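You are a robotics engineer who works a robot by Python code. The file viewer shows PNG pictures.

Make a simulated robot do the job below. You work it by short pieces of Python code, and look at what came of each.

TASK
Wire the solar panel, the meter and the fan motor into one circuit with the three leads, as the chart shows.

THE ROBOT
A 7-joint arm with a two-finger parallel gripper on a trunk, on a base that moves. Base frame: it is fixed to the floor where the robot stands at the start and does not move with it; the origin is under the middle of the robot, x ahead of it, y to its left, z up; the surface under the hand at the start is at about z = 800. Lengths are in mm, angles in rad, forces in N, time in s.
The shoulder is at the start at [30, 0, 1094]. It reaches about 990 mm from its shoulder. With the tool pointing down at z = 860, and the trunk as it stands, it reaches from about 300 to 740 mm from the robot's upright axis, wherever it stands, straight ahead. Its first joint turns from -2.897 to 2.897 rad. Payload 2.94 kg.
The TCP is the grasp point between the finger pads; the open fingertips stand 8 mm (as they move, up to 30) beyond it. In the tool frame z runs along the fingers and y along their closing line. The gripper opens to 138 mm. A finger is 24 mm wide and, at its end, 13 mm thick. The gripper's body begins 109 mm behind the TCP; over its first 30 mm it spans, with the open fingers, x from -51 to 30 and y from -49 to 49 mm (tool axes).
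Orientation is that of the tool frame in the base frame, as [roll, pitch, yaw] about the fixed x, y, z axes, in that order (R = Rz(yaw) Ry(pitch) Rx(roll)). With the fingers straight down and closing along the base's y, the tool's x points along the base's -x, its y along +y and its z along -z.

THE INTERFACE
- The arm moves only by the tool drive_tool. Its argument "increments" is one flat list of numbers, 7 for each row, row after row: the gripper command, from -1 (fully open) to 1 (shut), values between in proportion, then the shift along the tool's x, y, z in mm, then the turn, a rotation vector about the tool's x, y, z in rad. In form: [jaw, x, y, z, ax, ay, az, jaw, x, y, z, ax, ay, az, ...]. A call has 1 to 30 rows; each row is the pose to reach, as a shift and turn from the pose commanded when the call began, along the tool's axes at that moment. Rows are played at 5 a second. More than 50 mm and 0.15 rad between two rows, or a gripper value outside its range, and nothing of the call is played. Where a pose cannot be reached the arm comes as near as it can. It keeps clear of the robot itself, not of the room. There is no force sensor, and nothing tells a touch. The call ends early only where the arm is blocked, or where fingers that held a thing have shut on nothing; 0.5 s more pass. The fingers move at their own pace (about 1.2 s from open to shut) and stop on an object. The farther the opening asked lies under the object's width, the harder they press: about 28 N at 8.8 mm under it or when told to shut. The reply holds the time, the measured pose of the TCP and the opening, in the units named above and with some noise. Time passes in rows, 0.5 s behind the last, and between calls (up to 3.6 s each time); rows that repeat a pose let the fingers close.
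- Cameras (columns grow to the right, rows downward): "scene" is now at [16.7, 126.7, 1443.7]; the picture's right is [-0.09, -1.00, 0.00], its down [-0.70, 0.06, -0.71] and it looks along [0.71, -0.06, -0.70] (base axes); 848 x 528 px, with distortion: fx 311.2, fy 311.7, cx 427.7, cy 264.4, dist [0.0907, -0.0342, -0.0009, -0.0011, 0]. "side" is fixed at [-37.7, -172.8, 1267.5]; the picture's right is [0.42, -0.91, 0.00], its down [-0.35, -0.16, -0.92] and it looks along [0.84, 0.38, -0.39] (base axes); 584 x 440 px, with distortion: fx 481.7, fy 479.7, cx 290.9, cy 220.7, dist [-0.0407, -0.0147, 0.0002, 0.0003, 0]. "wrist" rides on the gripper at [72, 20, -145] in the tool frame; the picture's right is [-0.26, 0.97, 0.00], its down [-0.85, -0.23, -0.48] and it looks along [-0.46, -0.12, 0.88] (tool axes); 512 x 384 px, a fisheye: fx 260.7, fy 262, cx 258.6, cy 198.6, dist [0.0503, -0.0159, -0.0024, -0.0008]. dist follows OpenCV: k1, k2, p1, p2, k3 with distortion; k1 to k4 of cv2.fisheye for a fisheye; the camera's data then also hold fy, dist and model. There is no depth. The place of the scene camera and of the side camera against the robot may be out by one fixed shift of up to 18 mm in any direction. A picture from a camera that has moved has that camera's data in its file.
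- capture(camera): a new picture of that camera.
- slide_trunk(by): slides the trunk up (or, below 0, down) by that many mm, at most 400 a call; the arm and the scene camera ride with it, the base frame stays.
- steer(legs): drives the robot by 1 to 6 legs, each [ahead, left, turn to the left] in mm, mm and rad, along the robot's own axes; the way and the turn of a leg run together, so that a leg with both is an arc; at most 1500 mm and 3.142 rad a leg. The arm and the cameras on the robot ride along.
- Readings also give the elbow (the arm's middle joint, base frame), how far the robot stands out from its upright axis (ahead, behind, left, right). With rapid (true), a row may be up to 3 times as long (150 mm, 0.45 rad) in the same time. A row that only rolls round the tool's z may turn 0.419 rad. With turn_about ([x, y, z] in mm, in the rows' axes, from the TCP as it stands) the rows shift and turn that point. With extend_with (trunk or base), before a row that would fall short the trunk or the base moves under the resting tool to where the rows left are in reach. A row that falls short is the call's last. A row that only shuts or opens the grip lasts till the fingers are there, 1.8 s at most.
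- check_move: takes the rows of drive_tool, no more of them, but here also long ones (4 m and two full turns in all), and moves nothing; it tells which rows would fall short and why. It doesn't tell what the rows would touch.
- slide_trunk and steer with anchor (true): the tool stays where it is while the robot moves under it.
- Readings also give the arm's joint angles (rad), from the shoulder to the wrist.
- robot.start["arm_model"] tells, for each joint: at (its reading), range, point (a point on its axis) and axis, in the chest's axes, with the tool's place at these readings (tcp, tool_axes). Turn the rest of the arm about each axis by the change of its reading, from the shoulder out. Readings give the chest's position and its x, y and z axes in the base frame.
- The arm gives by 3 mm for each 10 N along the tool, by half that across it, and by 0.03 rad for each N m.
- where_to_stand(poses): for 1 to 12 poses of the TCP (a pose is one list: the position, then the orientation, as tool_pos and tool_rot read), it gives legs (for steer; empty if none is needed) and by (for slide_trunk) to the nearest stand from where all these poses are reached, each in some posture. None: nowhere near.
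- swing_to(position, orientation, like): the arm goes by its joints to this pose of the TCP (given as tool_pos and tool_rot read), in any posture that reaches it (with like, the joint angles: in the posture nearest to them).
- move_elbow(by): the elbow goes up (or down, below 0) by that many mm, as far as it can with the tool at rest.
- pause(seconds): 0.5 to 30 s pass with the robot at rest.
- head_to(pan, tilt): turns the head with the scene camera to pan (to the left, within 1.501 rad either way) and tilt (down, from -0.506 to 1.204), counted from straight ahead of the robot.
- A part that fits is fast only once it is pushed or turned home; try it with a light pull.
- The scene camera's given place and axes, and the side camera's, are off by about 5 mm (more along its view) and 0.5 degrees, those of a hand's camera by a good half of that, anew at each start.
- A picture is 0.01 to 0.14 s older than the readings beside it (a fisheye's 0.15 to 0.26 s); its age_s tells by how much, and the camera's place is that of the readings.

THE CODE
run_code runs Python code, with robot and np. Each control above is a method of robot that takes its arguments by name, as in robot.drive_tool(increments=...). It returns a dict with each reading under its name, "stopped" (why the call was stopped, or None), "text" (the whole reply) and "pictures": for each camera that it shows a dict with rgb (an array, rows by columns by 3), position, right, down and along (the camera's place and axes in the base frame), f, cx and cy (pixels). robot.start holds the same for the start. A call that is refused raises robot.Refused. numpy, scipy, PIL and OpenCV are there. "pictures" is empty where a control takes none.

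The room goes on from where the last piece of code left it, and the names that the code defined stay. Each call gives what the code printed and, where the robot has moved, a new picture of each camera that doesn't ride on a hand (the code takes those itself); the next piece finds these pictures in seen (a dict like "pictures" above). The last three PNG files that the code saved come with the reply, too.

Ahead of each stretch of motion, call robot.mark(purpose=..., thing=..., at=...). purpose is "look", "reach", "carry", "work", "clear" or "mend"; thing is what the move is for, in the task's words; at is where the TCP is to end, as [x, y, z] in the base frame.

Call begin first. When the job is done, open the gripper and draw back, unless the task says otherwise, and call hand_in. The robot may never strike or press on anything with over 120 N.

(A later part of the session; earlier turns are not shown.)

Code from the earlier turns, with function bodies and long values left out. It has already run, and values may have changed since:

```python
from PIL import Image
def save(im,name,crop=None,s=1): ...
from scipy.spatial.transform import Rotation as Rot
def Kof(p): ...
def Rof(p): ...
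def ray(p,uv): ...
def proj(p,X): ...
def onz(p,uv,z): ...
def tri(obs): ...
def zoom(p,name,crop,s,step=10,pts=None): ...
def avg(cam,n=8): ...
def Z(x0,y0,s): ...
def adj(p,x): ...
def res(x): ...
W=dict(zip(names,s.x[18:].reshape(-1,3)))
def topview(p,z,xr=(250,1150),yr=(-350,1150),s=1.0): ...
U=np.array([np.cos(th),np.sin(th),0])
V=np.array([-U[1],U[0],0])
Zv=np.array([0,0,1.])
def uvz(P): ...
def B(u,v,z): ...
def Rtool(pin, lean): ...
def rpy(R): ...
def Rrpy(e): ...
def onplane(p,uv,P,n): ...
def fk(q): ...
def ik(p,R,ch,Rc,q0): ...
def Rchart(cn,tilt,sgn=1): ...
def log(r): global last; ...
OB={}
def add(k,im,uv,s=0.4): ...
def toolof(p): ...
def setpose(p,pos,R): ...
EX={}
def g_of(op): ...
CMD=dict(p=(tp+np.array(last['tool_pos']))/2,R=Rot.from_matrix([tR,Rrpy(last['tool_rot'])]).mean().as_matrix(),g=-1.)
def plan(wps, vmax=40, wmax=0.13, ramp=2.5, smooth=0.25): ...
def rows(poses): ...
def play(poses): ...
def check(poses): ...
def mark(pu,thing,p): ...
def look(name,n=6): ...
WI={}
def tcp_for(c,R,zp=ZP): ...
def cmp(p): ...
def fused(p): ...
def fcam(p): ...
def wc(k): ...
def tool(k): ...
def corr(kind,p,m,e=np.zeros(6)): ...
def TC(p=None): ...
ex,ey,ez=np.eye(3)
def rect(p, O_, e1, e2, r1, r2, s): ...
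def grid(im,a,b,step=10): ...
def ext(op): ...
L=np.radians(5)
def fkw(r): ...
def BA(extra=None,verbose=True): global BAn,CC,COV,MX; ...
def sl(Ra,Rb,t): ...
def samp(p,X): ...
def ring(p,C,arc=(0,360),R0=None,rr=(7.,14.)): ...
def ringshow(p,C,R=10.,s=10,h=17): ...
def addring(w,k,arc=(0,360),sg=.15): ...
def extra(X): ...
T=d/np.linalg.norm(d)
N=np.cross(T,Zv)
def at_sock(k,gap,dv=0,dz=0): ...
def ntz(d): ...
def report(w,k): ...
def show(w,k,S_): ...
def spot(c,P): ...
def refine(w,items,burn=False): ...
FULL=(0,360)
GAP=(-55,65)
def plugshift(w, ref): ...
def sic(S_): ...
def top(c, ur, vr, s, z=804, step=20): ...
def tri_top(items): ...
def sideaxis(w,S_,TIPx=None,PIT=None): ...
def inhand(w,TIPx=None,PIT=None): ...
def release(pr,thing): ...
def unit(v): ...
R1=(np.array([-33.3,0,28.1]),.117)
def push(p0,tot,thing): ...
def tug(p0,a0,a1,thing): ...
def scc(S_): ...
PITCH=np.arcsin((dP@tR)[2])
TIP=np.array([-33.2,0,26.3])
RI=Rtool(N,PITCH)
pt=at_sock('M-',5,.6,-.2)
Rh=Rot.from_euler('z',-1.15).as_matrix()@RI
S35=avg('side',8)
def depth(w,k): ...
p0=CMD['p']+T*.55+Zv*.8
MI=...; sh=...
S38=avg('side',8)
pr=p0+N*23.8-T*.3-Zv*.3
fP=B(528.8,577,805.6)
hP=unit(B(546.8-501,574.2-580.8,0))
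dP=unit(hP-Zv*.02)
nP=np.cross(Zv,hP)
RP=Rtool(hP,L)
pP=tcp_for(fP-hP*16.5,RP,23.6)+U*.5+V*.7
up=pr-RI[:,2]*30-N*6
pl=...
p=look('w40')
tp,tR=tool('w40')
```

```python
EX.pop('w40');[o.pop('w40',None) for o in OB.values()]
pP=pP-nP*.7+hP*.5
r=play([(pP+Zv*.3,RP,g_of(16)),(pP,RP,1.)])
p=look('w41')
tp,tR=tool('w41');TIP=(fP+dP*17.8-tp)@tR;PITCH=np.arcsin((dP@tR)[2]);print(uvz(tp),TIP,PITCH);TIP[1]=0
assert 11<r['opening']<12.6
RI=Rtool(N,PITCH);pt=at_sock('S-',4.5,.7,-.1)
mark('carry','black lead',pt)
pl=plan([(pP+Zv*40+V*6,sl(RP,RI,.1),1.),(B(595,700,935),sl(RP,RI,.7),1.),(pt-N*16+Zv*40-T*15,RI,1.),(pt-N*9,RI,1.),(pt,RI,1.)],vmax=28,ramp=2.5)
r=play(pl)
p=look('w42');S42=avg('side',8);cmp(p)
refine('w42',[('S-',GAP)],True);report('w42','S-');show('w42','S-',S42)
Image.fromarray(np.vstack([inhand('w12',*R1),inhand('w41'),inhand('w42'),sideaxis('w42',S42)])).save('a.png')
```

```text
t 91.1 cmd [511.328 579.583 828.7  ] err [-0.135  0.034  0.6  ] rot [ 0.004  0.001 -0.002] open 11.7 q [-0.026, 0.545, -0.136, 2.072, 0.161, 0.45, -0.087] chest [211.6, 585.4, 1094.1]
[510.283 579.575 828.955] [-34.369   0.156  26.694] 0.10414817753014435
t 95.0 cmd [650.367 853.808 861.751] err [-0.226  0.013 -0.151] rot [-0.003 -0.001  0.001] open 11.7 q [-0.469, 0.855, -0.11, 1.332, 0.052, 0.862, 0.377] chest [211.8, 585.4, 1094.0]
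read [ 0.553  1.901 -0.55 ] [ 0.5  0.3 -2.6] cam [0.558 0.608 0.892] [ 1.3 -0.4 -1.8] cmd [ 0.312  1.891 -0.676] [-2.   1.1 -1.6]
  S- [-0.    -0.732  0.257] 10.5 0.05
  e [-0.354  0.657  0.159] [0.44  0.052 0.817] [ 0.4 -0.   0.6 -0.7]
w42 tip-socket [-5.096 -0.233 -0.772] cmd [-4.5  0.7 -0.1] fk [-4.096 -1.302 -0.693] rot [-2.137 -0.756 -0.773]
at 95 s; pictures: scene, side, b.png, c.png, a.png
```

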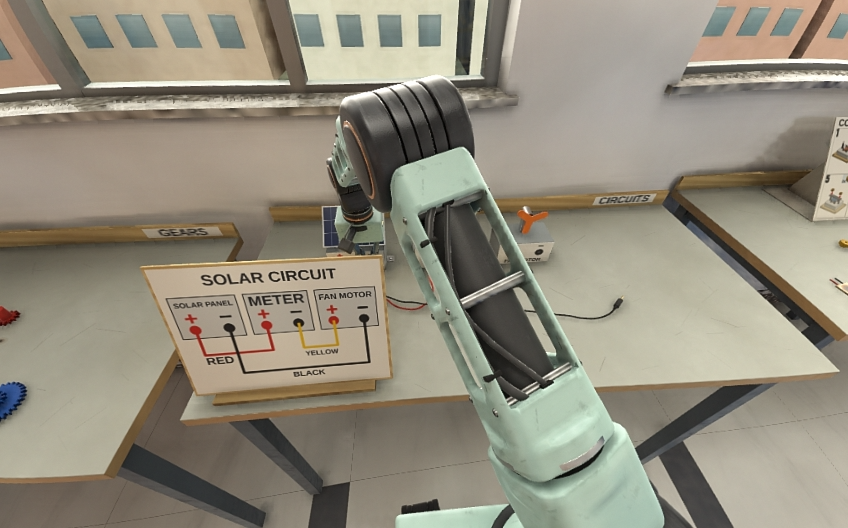

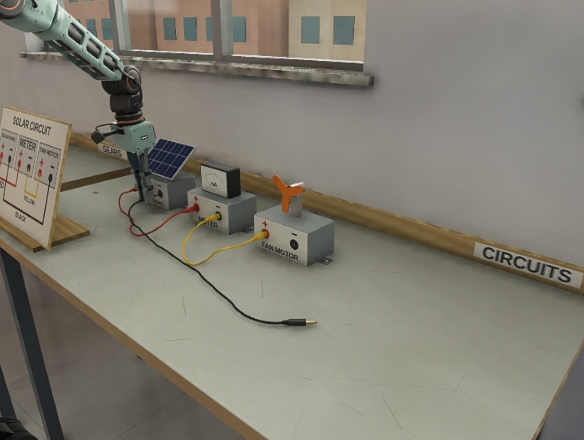

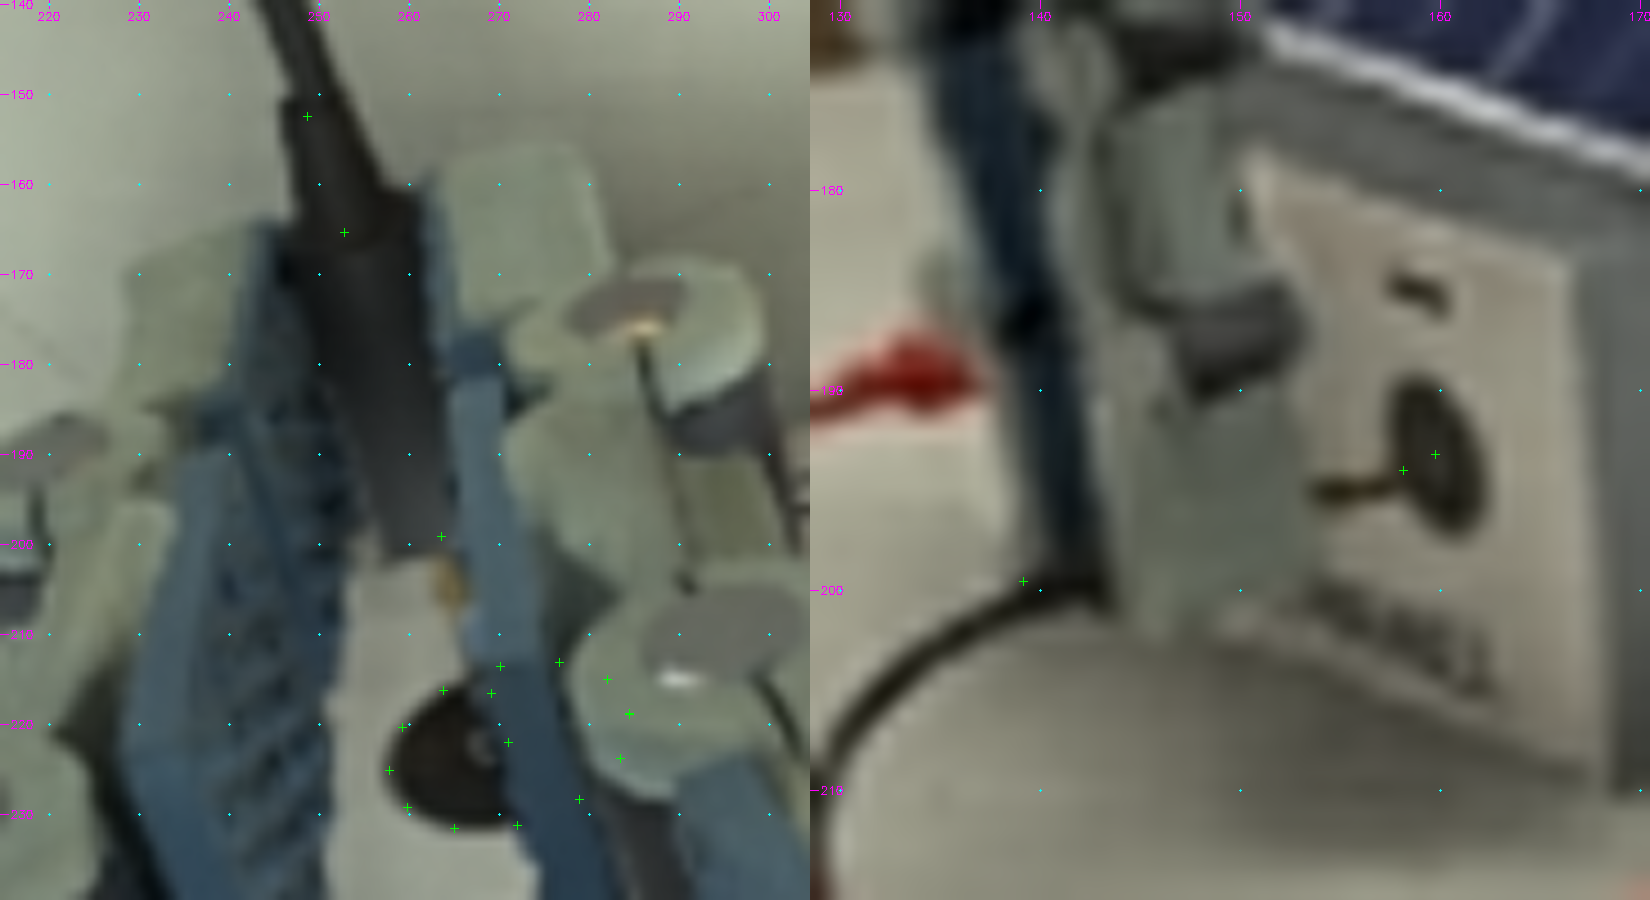

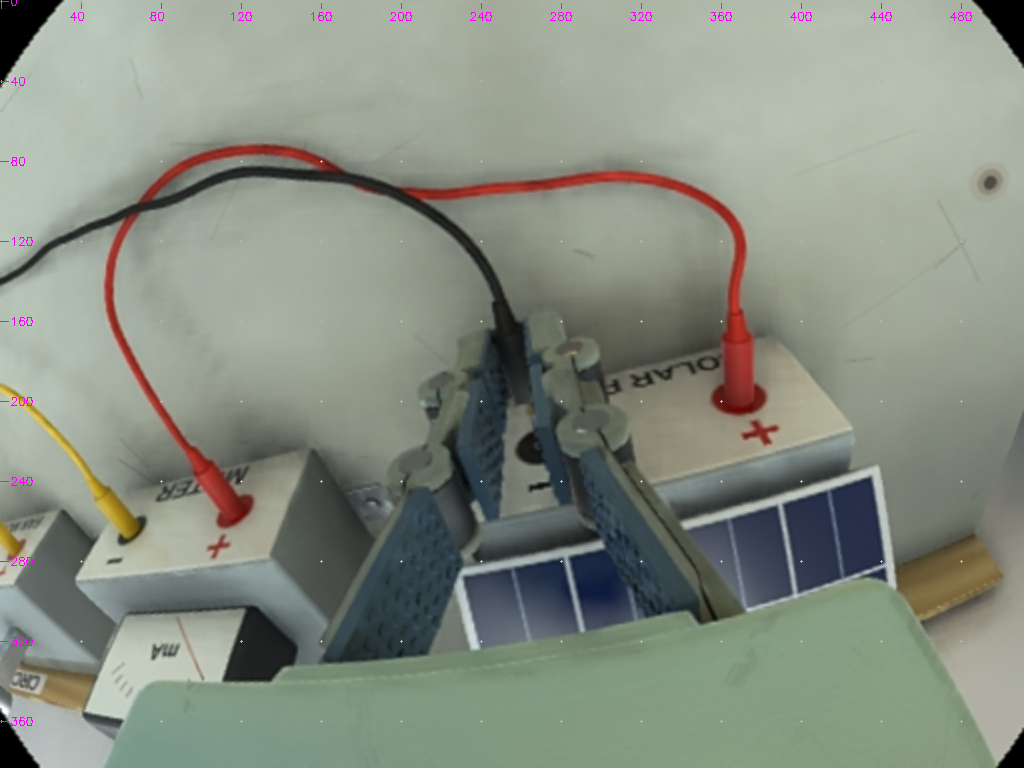

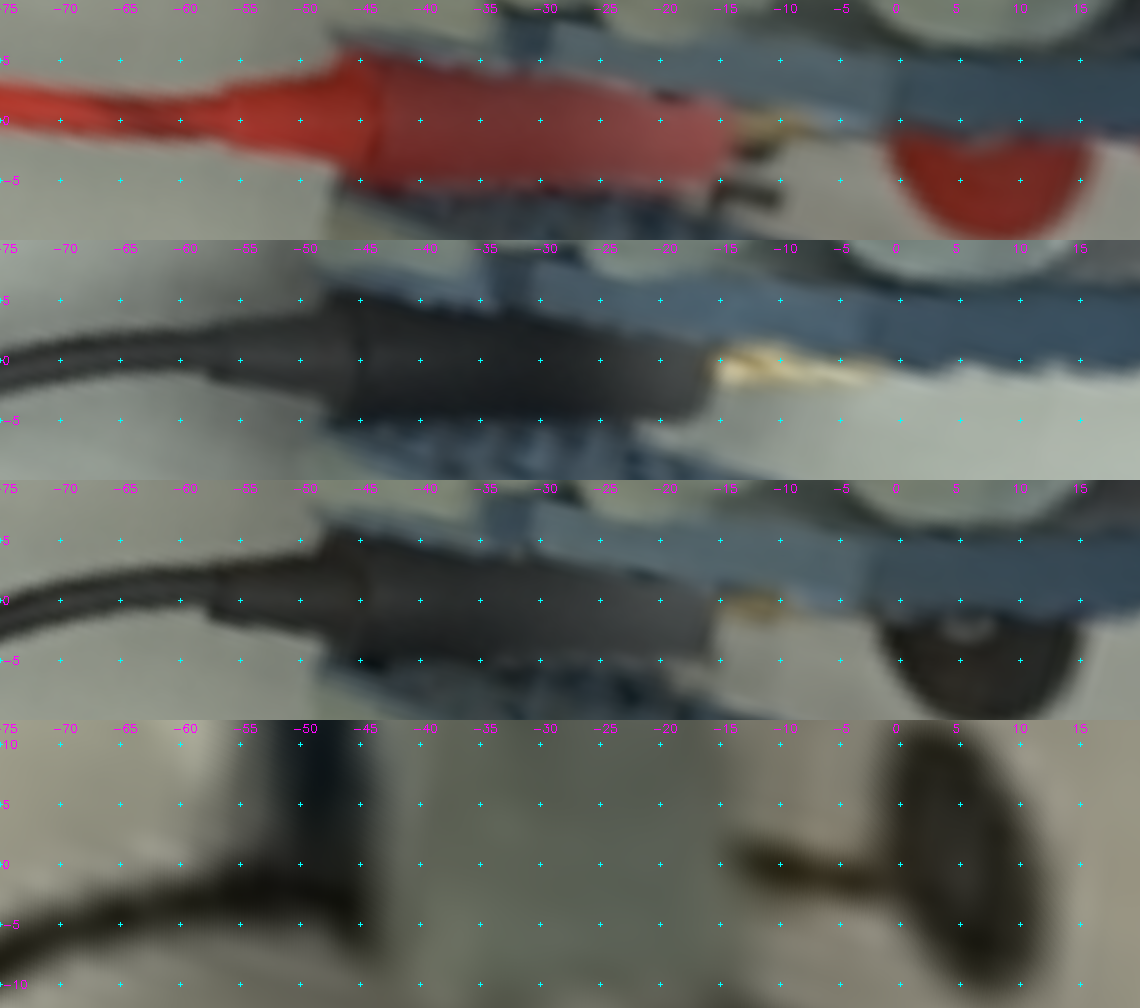

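```python
TIP=np.array([-33.1,0,27.1]);report('w42','S-')
p0=CMD['p']+T*.1+Zv*1.15
mark('work','black lead',p0+N*30.8)
r=play([(p0+N*a,RI,1.) for a in (2,4.5,7.3,10,12.8)])
MI=[('S-',GAP)]
p=look('w43');refine('w43',MI,True);report('w43','S-')
if depth('w43','S-')>3.2:
    r=play([(p0+N*a,RI,1.) for a in (16,20,24,27.2,29.6,30.8)])
    p=look('w44');refine('w44',[],True);report('w44','S-');dep=depth('w44','S-')
    if dep>16.5:
        r=tug(p0,30.8,6.4+dep-2.6,'black lead');p=look('w45');refine('w45',[],True);report('w45','S-')
def inh2(w):
    c=TC(WI[w]);ax=np.array([-np.cos(PITCH),0,np.sin(PITCH)]);im,a,b=rect(c,TIP,ax,ey,(-75,20),(-10,10),12);return grid(290*(np.clip(im,0,255)/255)**.55,a,b,5)
Image.fromarray(np.vstack([inh2(k) for k in ['w42','w43','w44','w45'] if k in WI])).save('a.png')
S45=avg('side',8);SC45=avg('scene',8)
Image.fromarray(np.hstack([top(c,(450,580),(200,330),6,805.7,10) for c in (scc(SC45),sic(S45))])).save('b.png')
Image.fromarray(top(sic(S45),(320,720),(-20,980),1.6,803,50)).save('c.png')
```

```text
w42 tip-socket [-6.315 -0.233 -1.309] cmd [-5.72   0.7   -0.636] fk [-5.315 -1.301 -1.231] rot [-2.137 -0.756 -0.773]
t 96.2 cmd [663.167 853.76  862.901] err [-2.463 -0.085 -0.201] rot [-0.003  0.001  0.001] open 11.7 q [-0.457, 0.883, -0.108, 1.271, 0.052, 0.897, 0.368] chest [210.5, 584.8, 1094.8]
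  S- [-0.    -1.224  1.567] 10.5 0.06
  e [-0.525  1.084 -0.592] [0.107 0.165 0.262] [ 0.9 -0.9 -0.1 -0. ]
w43 tip-socket [ 4.248 -0.413  0.487] cmd [7.08  0.8   0.514] fk [ 5.436 -2.52   1.516] rot [-2.847  1.372  0.247]
t 97.6 cmd [681.166 853.551 862.901] err [-8.037 -1.043  0.199] rot [-0.004  0.013 -0.001] open 11.7 q [-0.443, 0.929, -0.105, 1.182, 0.054, 0.955, 0.361] chest [210.3, 585.7, 1093.9]
  e [0.121 0.309 0.377] [ 0.743 -0.183 -0.278] [0.8 0.2]
w44 tip-socket [17.13  -0.839  0.419] cmd [25.08   0.8    0.514] fk [17.339 -1.657 -0.171] rot [-5.624 14.764 -1.025]
t 98.4 cmd [671.297 853.666 862.901] err [ 1.352 -1.297 -0.201] rot [-0.003 -0.003  0.001] open 11.7 q [-0.449, 0.909, -0.106, 1.22, 0.052, 0.918, 0.363] chest [212.9, 586.9, 1094.8]
  e [ 0.262 -0.168 -0.122] [-0.305 -0.056 -0.395] [-0.4  0.4]
w45 tip-socket [17.141  0.676  0.521] cmd [15.211  0.8    0.514] fk [17.539  1.417  1.142] rot [-2.454 -2.172  0.656]
at 98 s; pictures: scene, side, a.png, b.png, c.png
```

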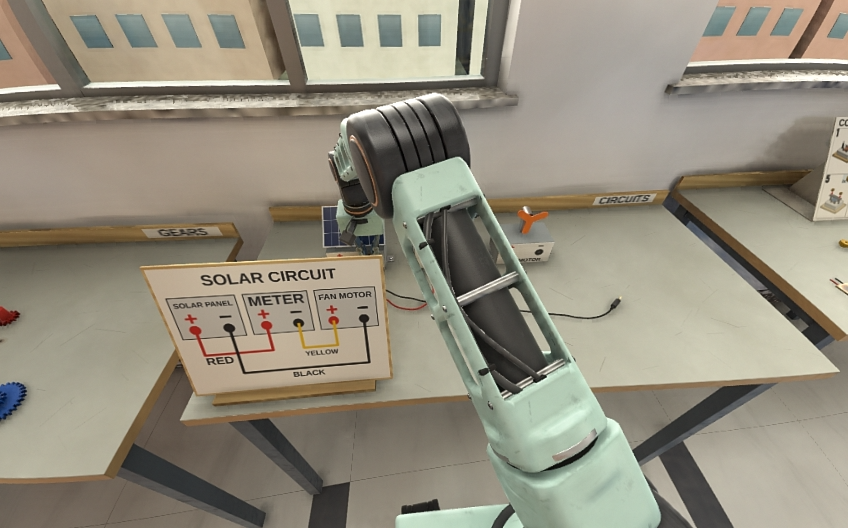

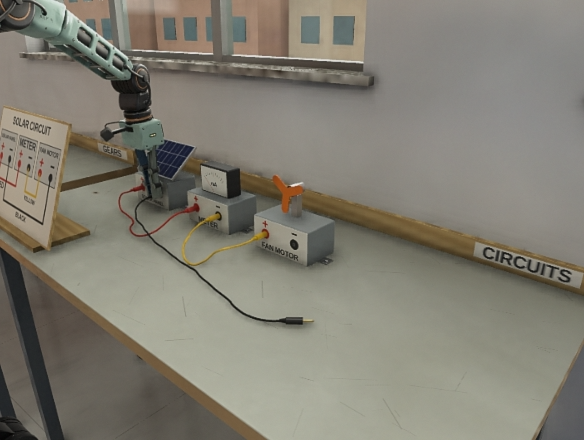

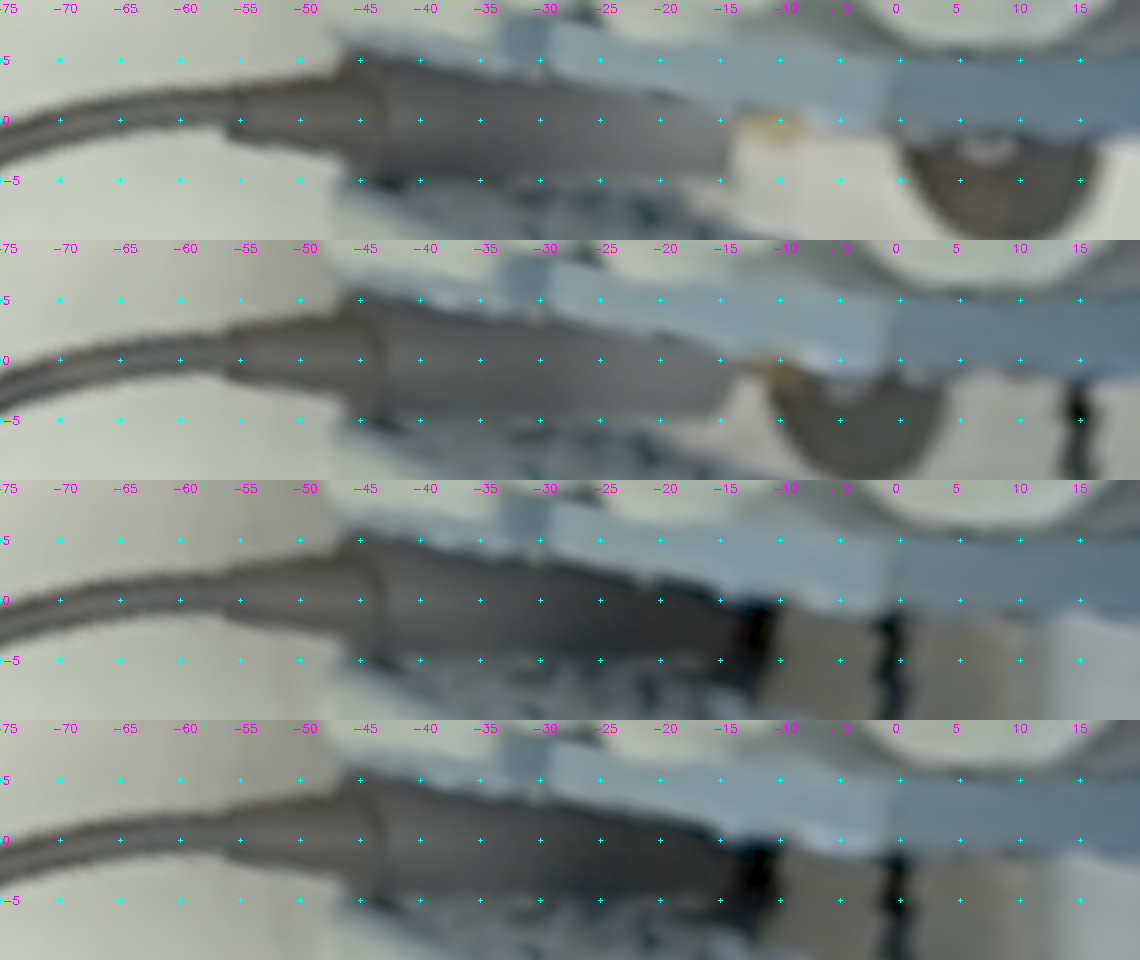

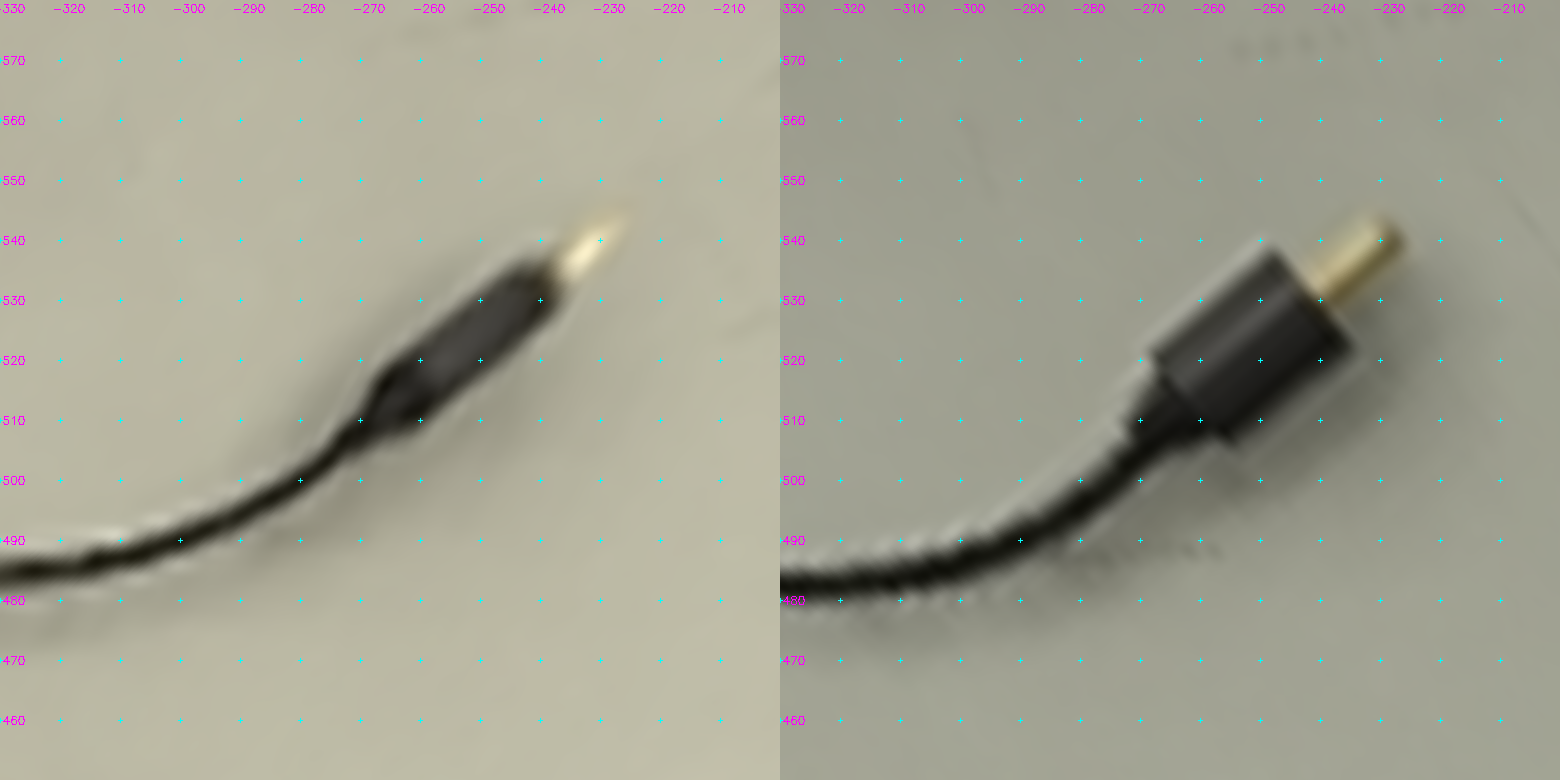

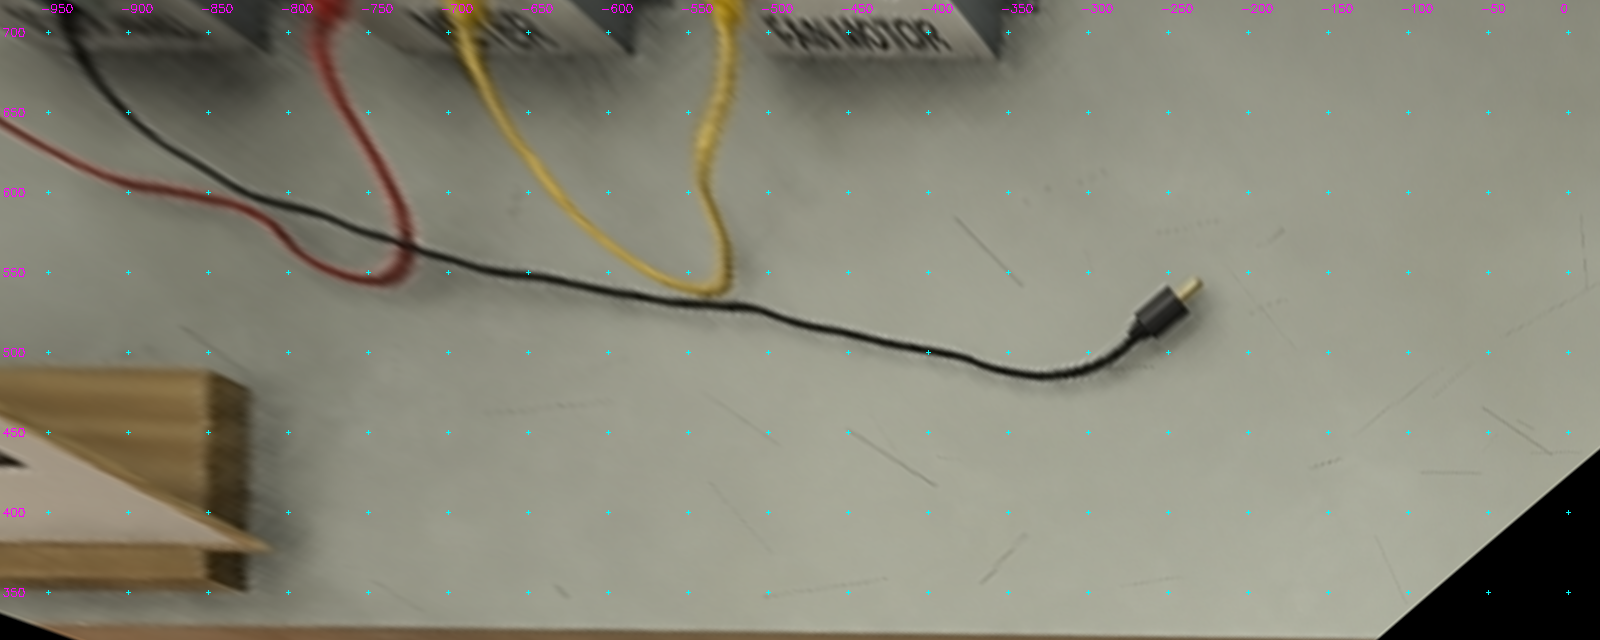

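```python
pr=p0+N*23.2
release(pr,'black lead');p=look('w46')
fP=B(530.5,240.8,805.6);hP=unit(B(542-513.3,226.5-262.5,0));dP=unit(hP-Zv*.02);nP=np.cross(Zv,hP)
RP=Rtool(hP,.1);pP=tcp_for(fP-hP*16.8,RP,23.8)+U*.9;pP[2]=828.8
mark('reach','black lead',pP)
up=pr-RI[:,2]*34-N*8
pl=plan([(up,RI,g_of(24)),(B(615,680,920),sl(RI,RP,.25),g_of(24)),(pP+Zv*55+B(4,18,0),sl(RI,RP,.96),g_of(24)),(pP+Zv*12,RP,g_of(24))],vmax=38,ramp=2.5)
pl+=[(pP+Zv*6,RP,g_of(20)),(pP+Zv*2,RP,g_of(20))]
r=play(pl)
p=look('w47');cmp(p);zoom(p,'c.png',(0,0,512,384),2,40)
tp,tR=tool('w47');print(uvz(tp),(fP-tp)@tR,dP@tR)
Image.fromarray(np.vstack([grid(*rect(c,fP,dP,nP,(-45,25),(-13,13),16),5) for c in [sic(S45),wc('w47')]])).save('a.png')
```

```text
t 99.1 cmd [673.566 853.639 862.901] err [-0.962 -0.763 -0.301] rot [-0.002 -0.004  0.001] open 23.8 q [-0.449, 0.909, -0.106, 1.218, 0.052, 0.918, 0.365] chest [212.1, 586.5, 1094.5]
t 104.0 cmd [519.446 255.794 830.8  ] err [-1.333  0.619 -0.5  ] rot [-0.002  0.002 -0.003] open 19.6 q [0.443, 0.819, -0.325, 1.555, 0.318, 0.721, 0.005] chest [212.2, 586.5, 1094.5]
read [ 1.242 -0.55   0.795] [-1.5  0.1  1. ] cam [-1.231 -1.197  0.209] [-1.3 -1.8 -1.4] cmd [-0.115  0.107  0.426] [-4.4  0.1 -1.9]
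[518.843 255.414 830.889] [-16.055   0.149  27.041] [-0.993  0.003  0.12 ]
at 104 s; pictures: scene, side, c.png, a.png
```

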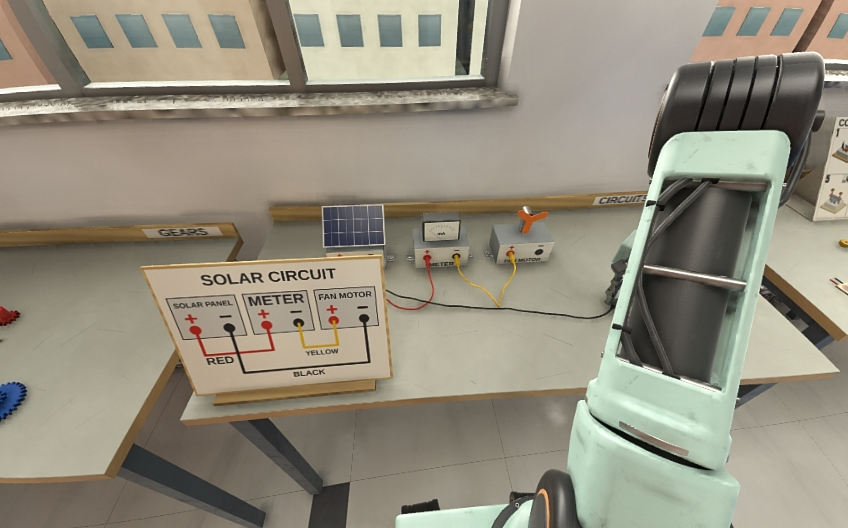

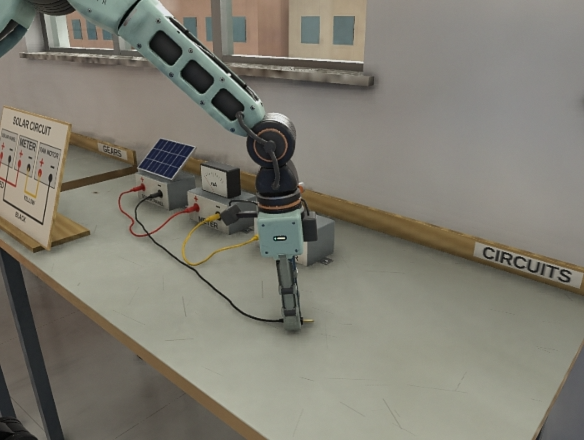

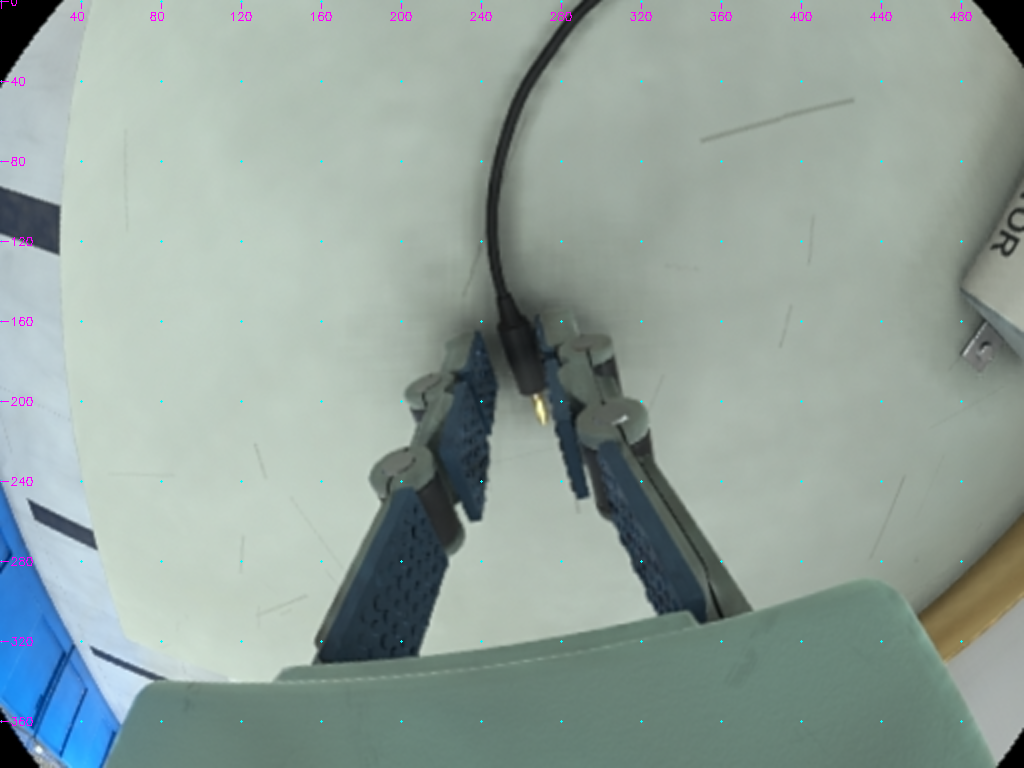

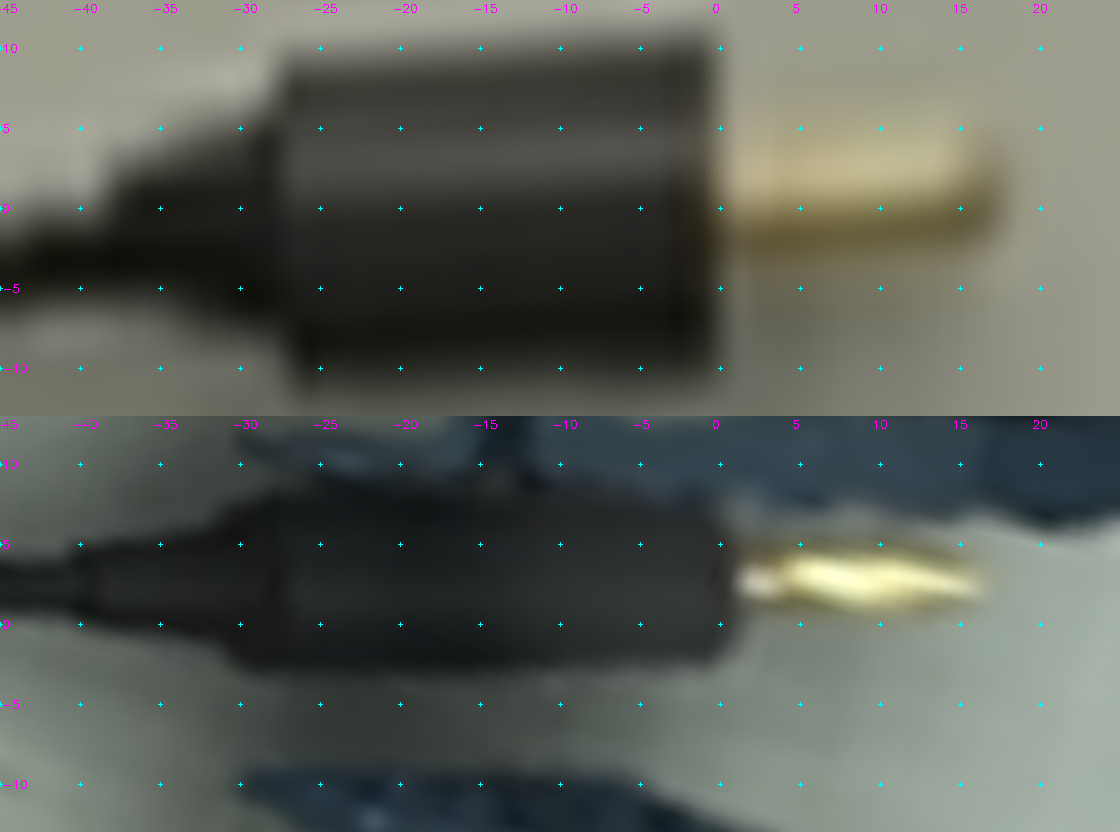

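```python
fP=fP+nP*2.9-hP*2;dP=unit(hP-Zv*.005)
pP=pP+nP*3-hP*2.6;pP[2]=829
mark('reach','black lead',pP)
r=play([(pP+Zv*1.7-nP*.8+hP*.8,RP,g_of(20)),(pP+Zv*.5,RP,g_of(16.5)),(pP,RP,1.)])
p=look('w48');S48=avg('side',8)
tp,tR=tool('w48');TIP=(fP+dP*17.1-tp)@tR;PITCH=np.arcsin((dP@tR)[2]);print(uvz(tp),TIP,PITCH);TIP[1]=0
Image.fromarray(np.vstack([inhand('w12',*R1),inh2('w48'),sideaxis('w48',S45),sideaxis('w48',S48)])).save('a.png')
```

```text
t 105.1 cmd [520.171 259.697 829.   ] err [-1.774  0.028  2.1  ] rot [-0.004  0.    -0.004] open 12.1 q [0.436, 0.815, -0.325, 1.566, 0.318, 0.712, 0.01] chest [212.1, 586.6, 1094.5]
[519.049 259.246 830.504] [-33.91    0.55   28.611] 0.10756019522421013
at 105 s; pictures: scene, side, a.png
```

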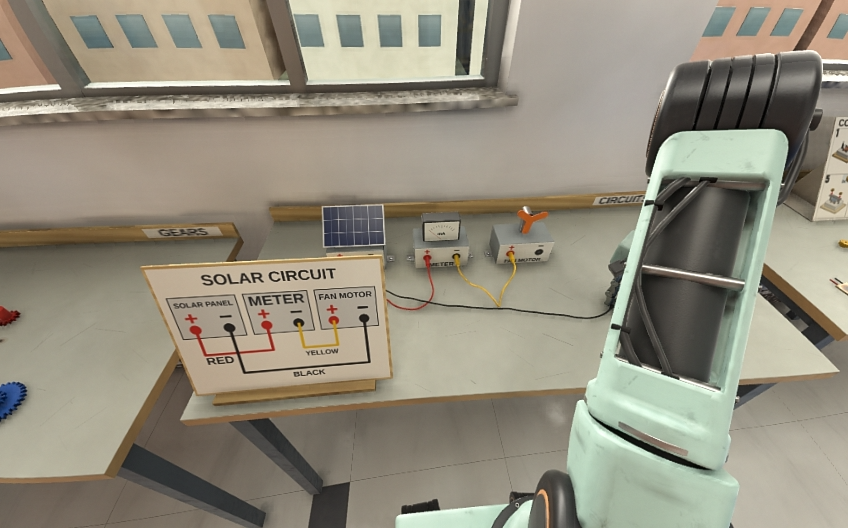

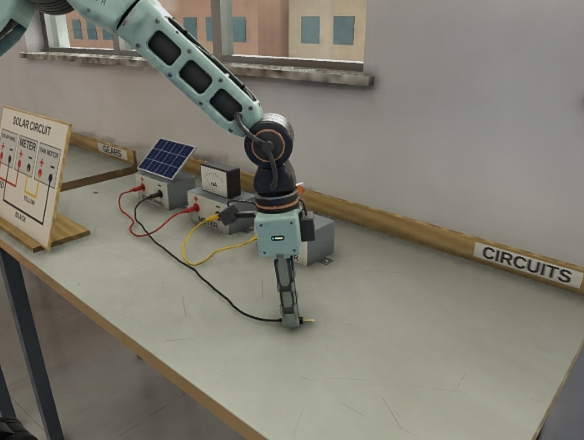

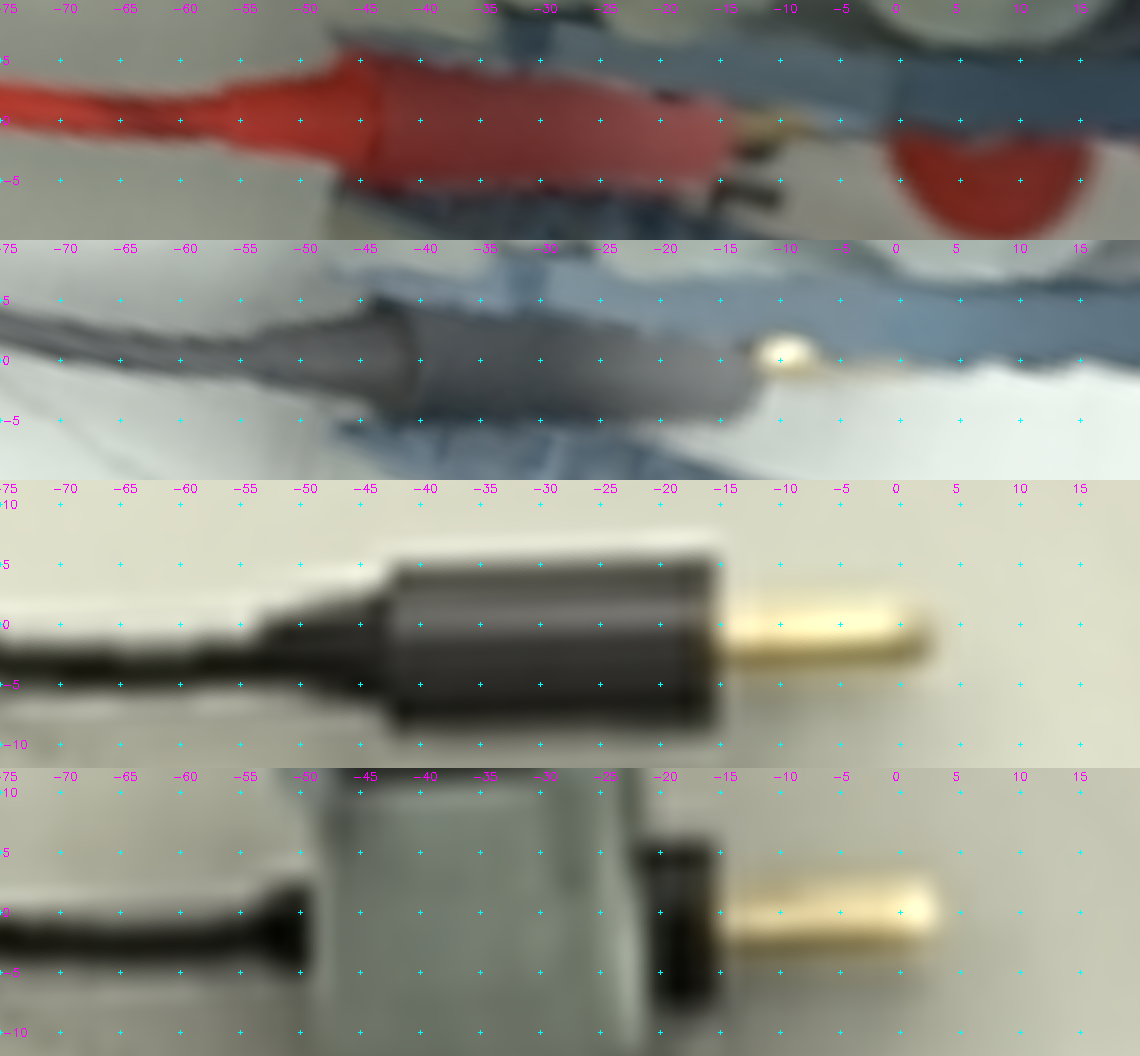

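```python
TIP=np.array([-36.4,0,28.2]);PITCH=.097
RI=Rtool(N,PITCH);pt=at_sock('F-',4.5,.5,-.1)
mark('carry','black lead',pt)
r=play(plan([(pP+Zv*24+B(8,8,0),sl(RP,RI,.1),1.),(pt-N*22+Zv*5-T*14,sl(RP,RI,.95),1.),(pt-N*9,RI,1.),(pt,RI,1.)],vmax=20,wmax=.135,ramp=2))
p=look('w49');S49=avg('side',8);cmp(p)
refine('w49',[('F-',GAP),('F+',(10,170))]);report('w49','F-');show('w49','F-',S49)
Image.fromarray(np.vstack([inhand('w12',*R1),inh2('w48'),inh2('w49'),sideaxis('w49',S49)])).save('a.png')
```

```text
t 108.2 cmd [642.775 393.66  863.288] err [-1.526  0.88   0.212] rot [ 0.002 -0.005 -0.001] open 12.1 q [0.337, 0.826, -0.086, 1.375, 0.134, 0.852, -0.468] chest [212.1, 586.5, 1094.5]
read [0.859 0.629 1.528] [-2.2 -0.3 -0.5] cam [0.595 0.789 0.834] [-1.2  1.6 -2.2] cmd [-0.649 -0.23   1.896] [-0.7  4.7 -1.5]
  F- [0.    0.256 1.387] 10.5 0.05
  F+ [-0.    -0.375  1.585] 10.5 0.06
  e [-0.703 -0.07  -0.441] [-0.113  0.3    0.264] [-0.3 -0.1  0.1 -0.6]
w49 tip-socket [-5.894  0.665  0.768] cmd [-4.5  0.5 -0.1] fk [-5.222  0.658  1.906] rot [-0.29  -4.547 -1.162]
at 108 s; pictures: scene, side, b.png, c.png, a.png
```

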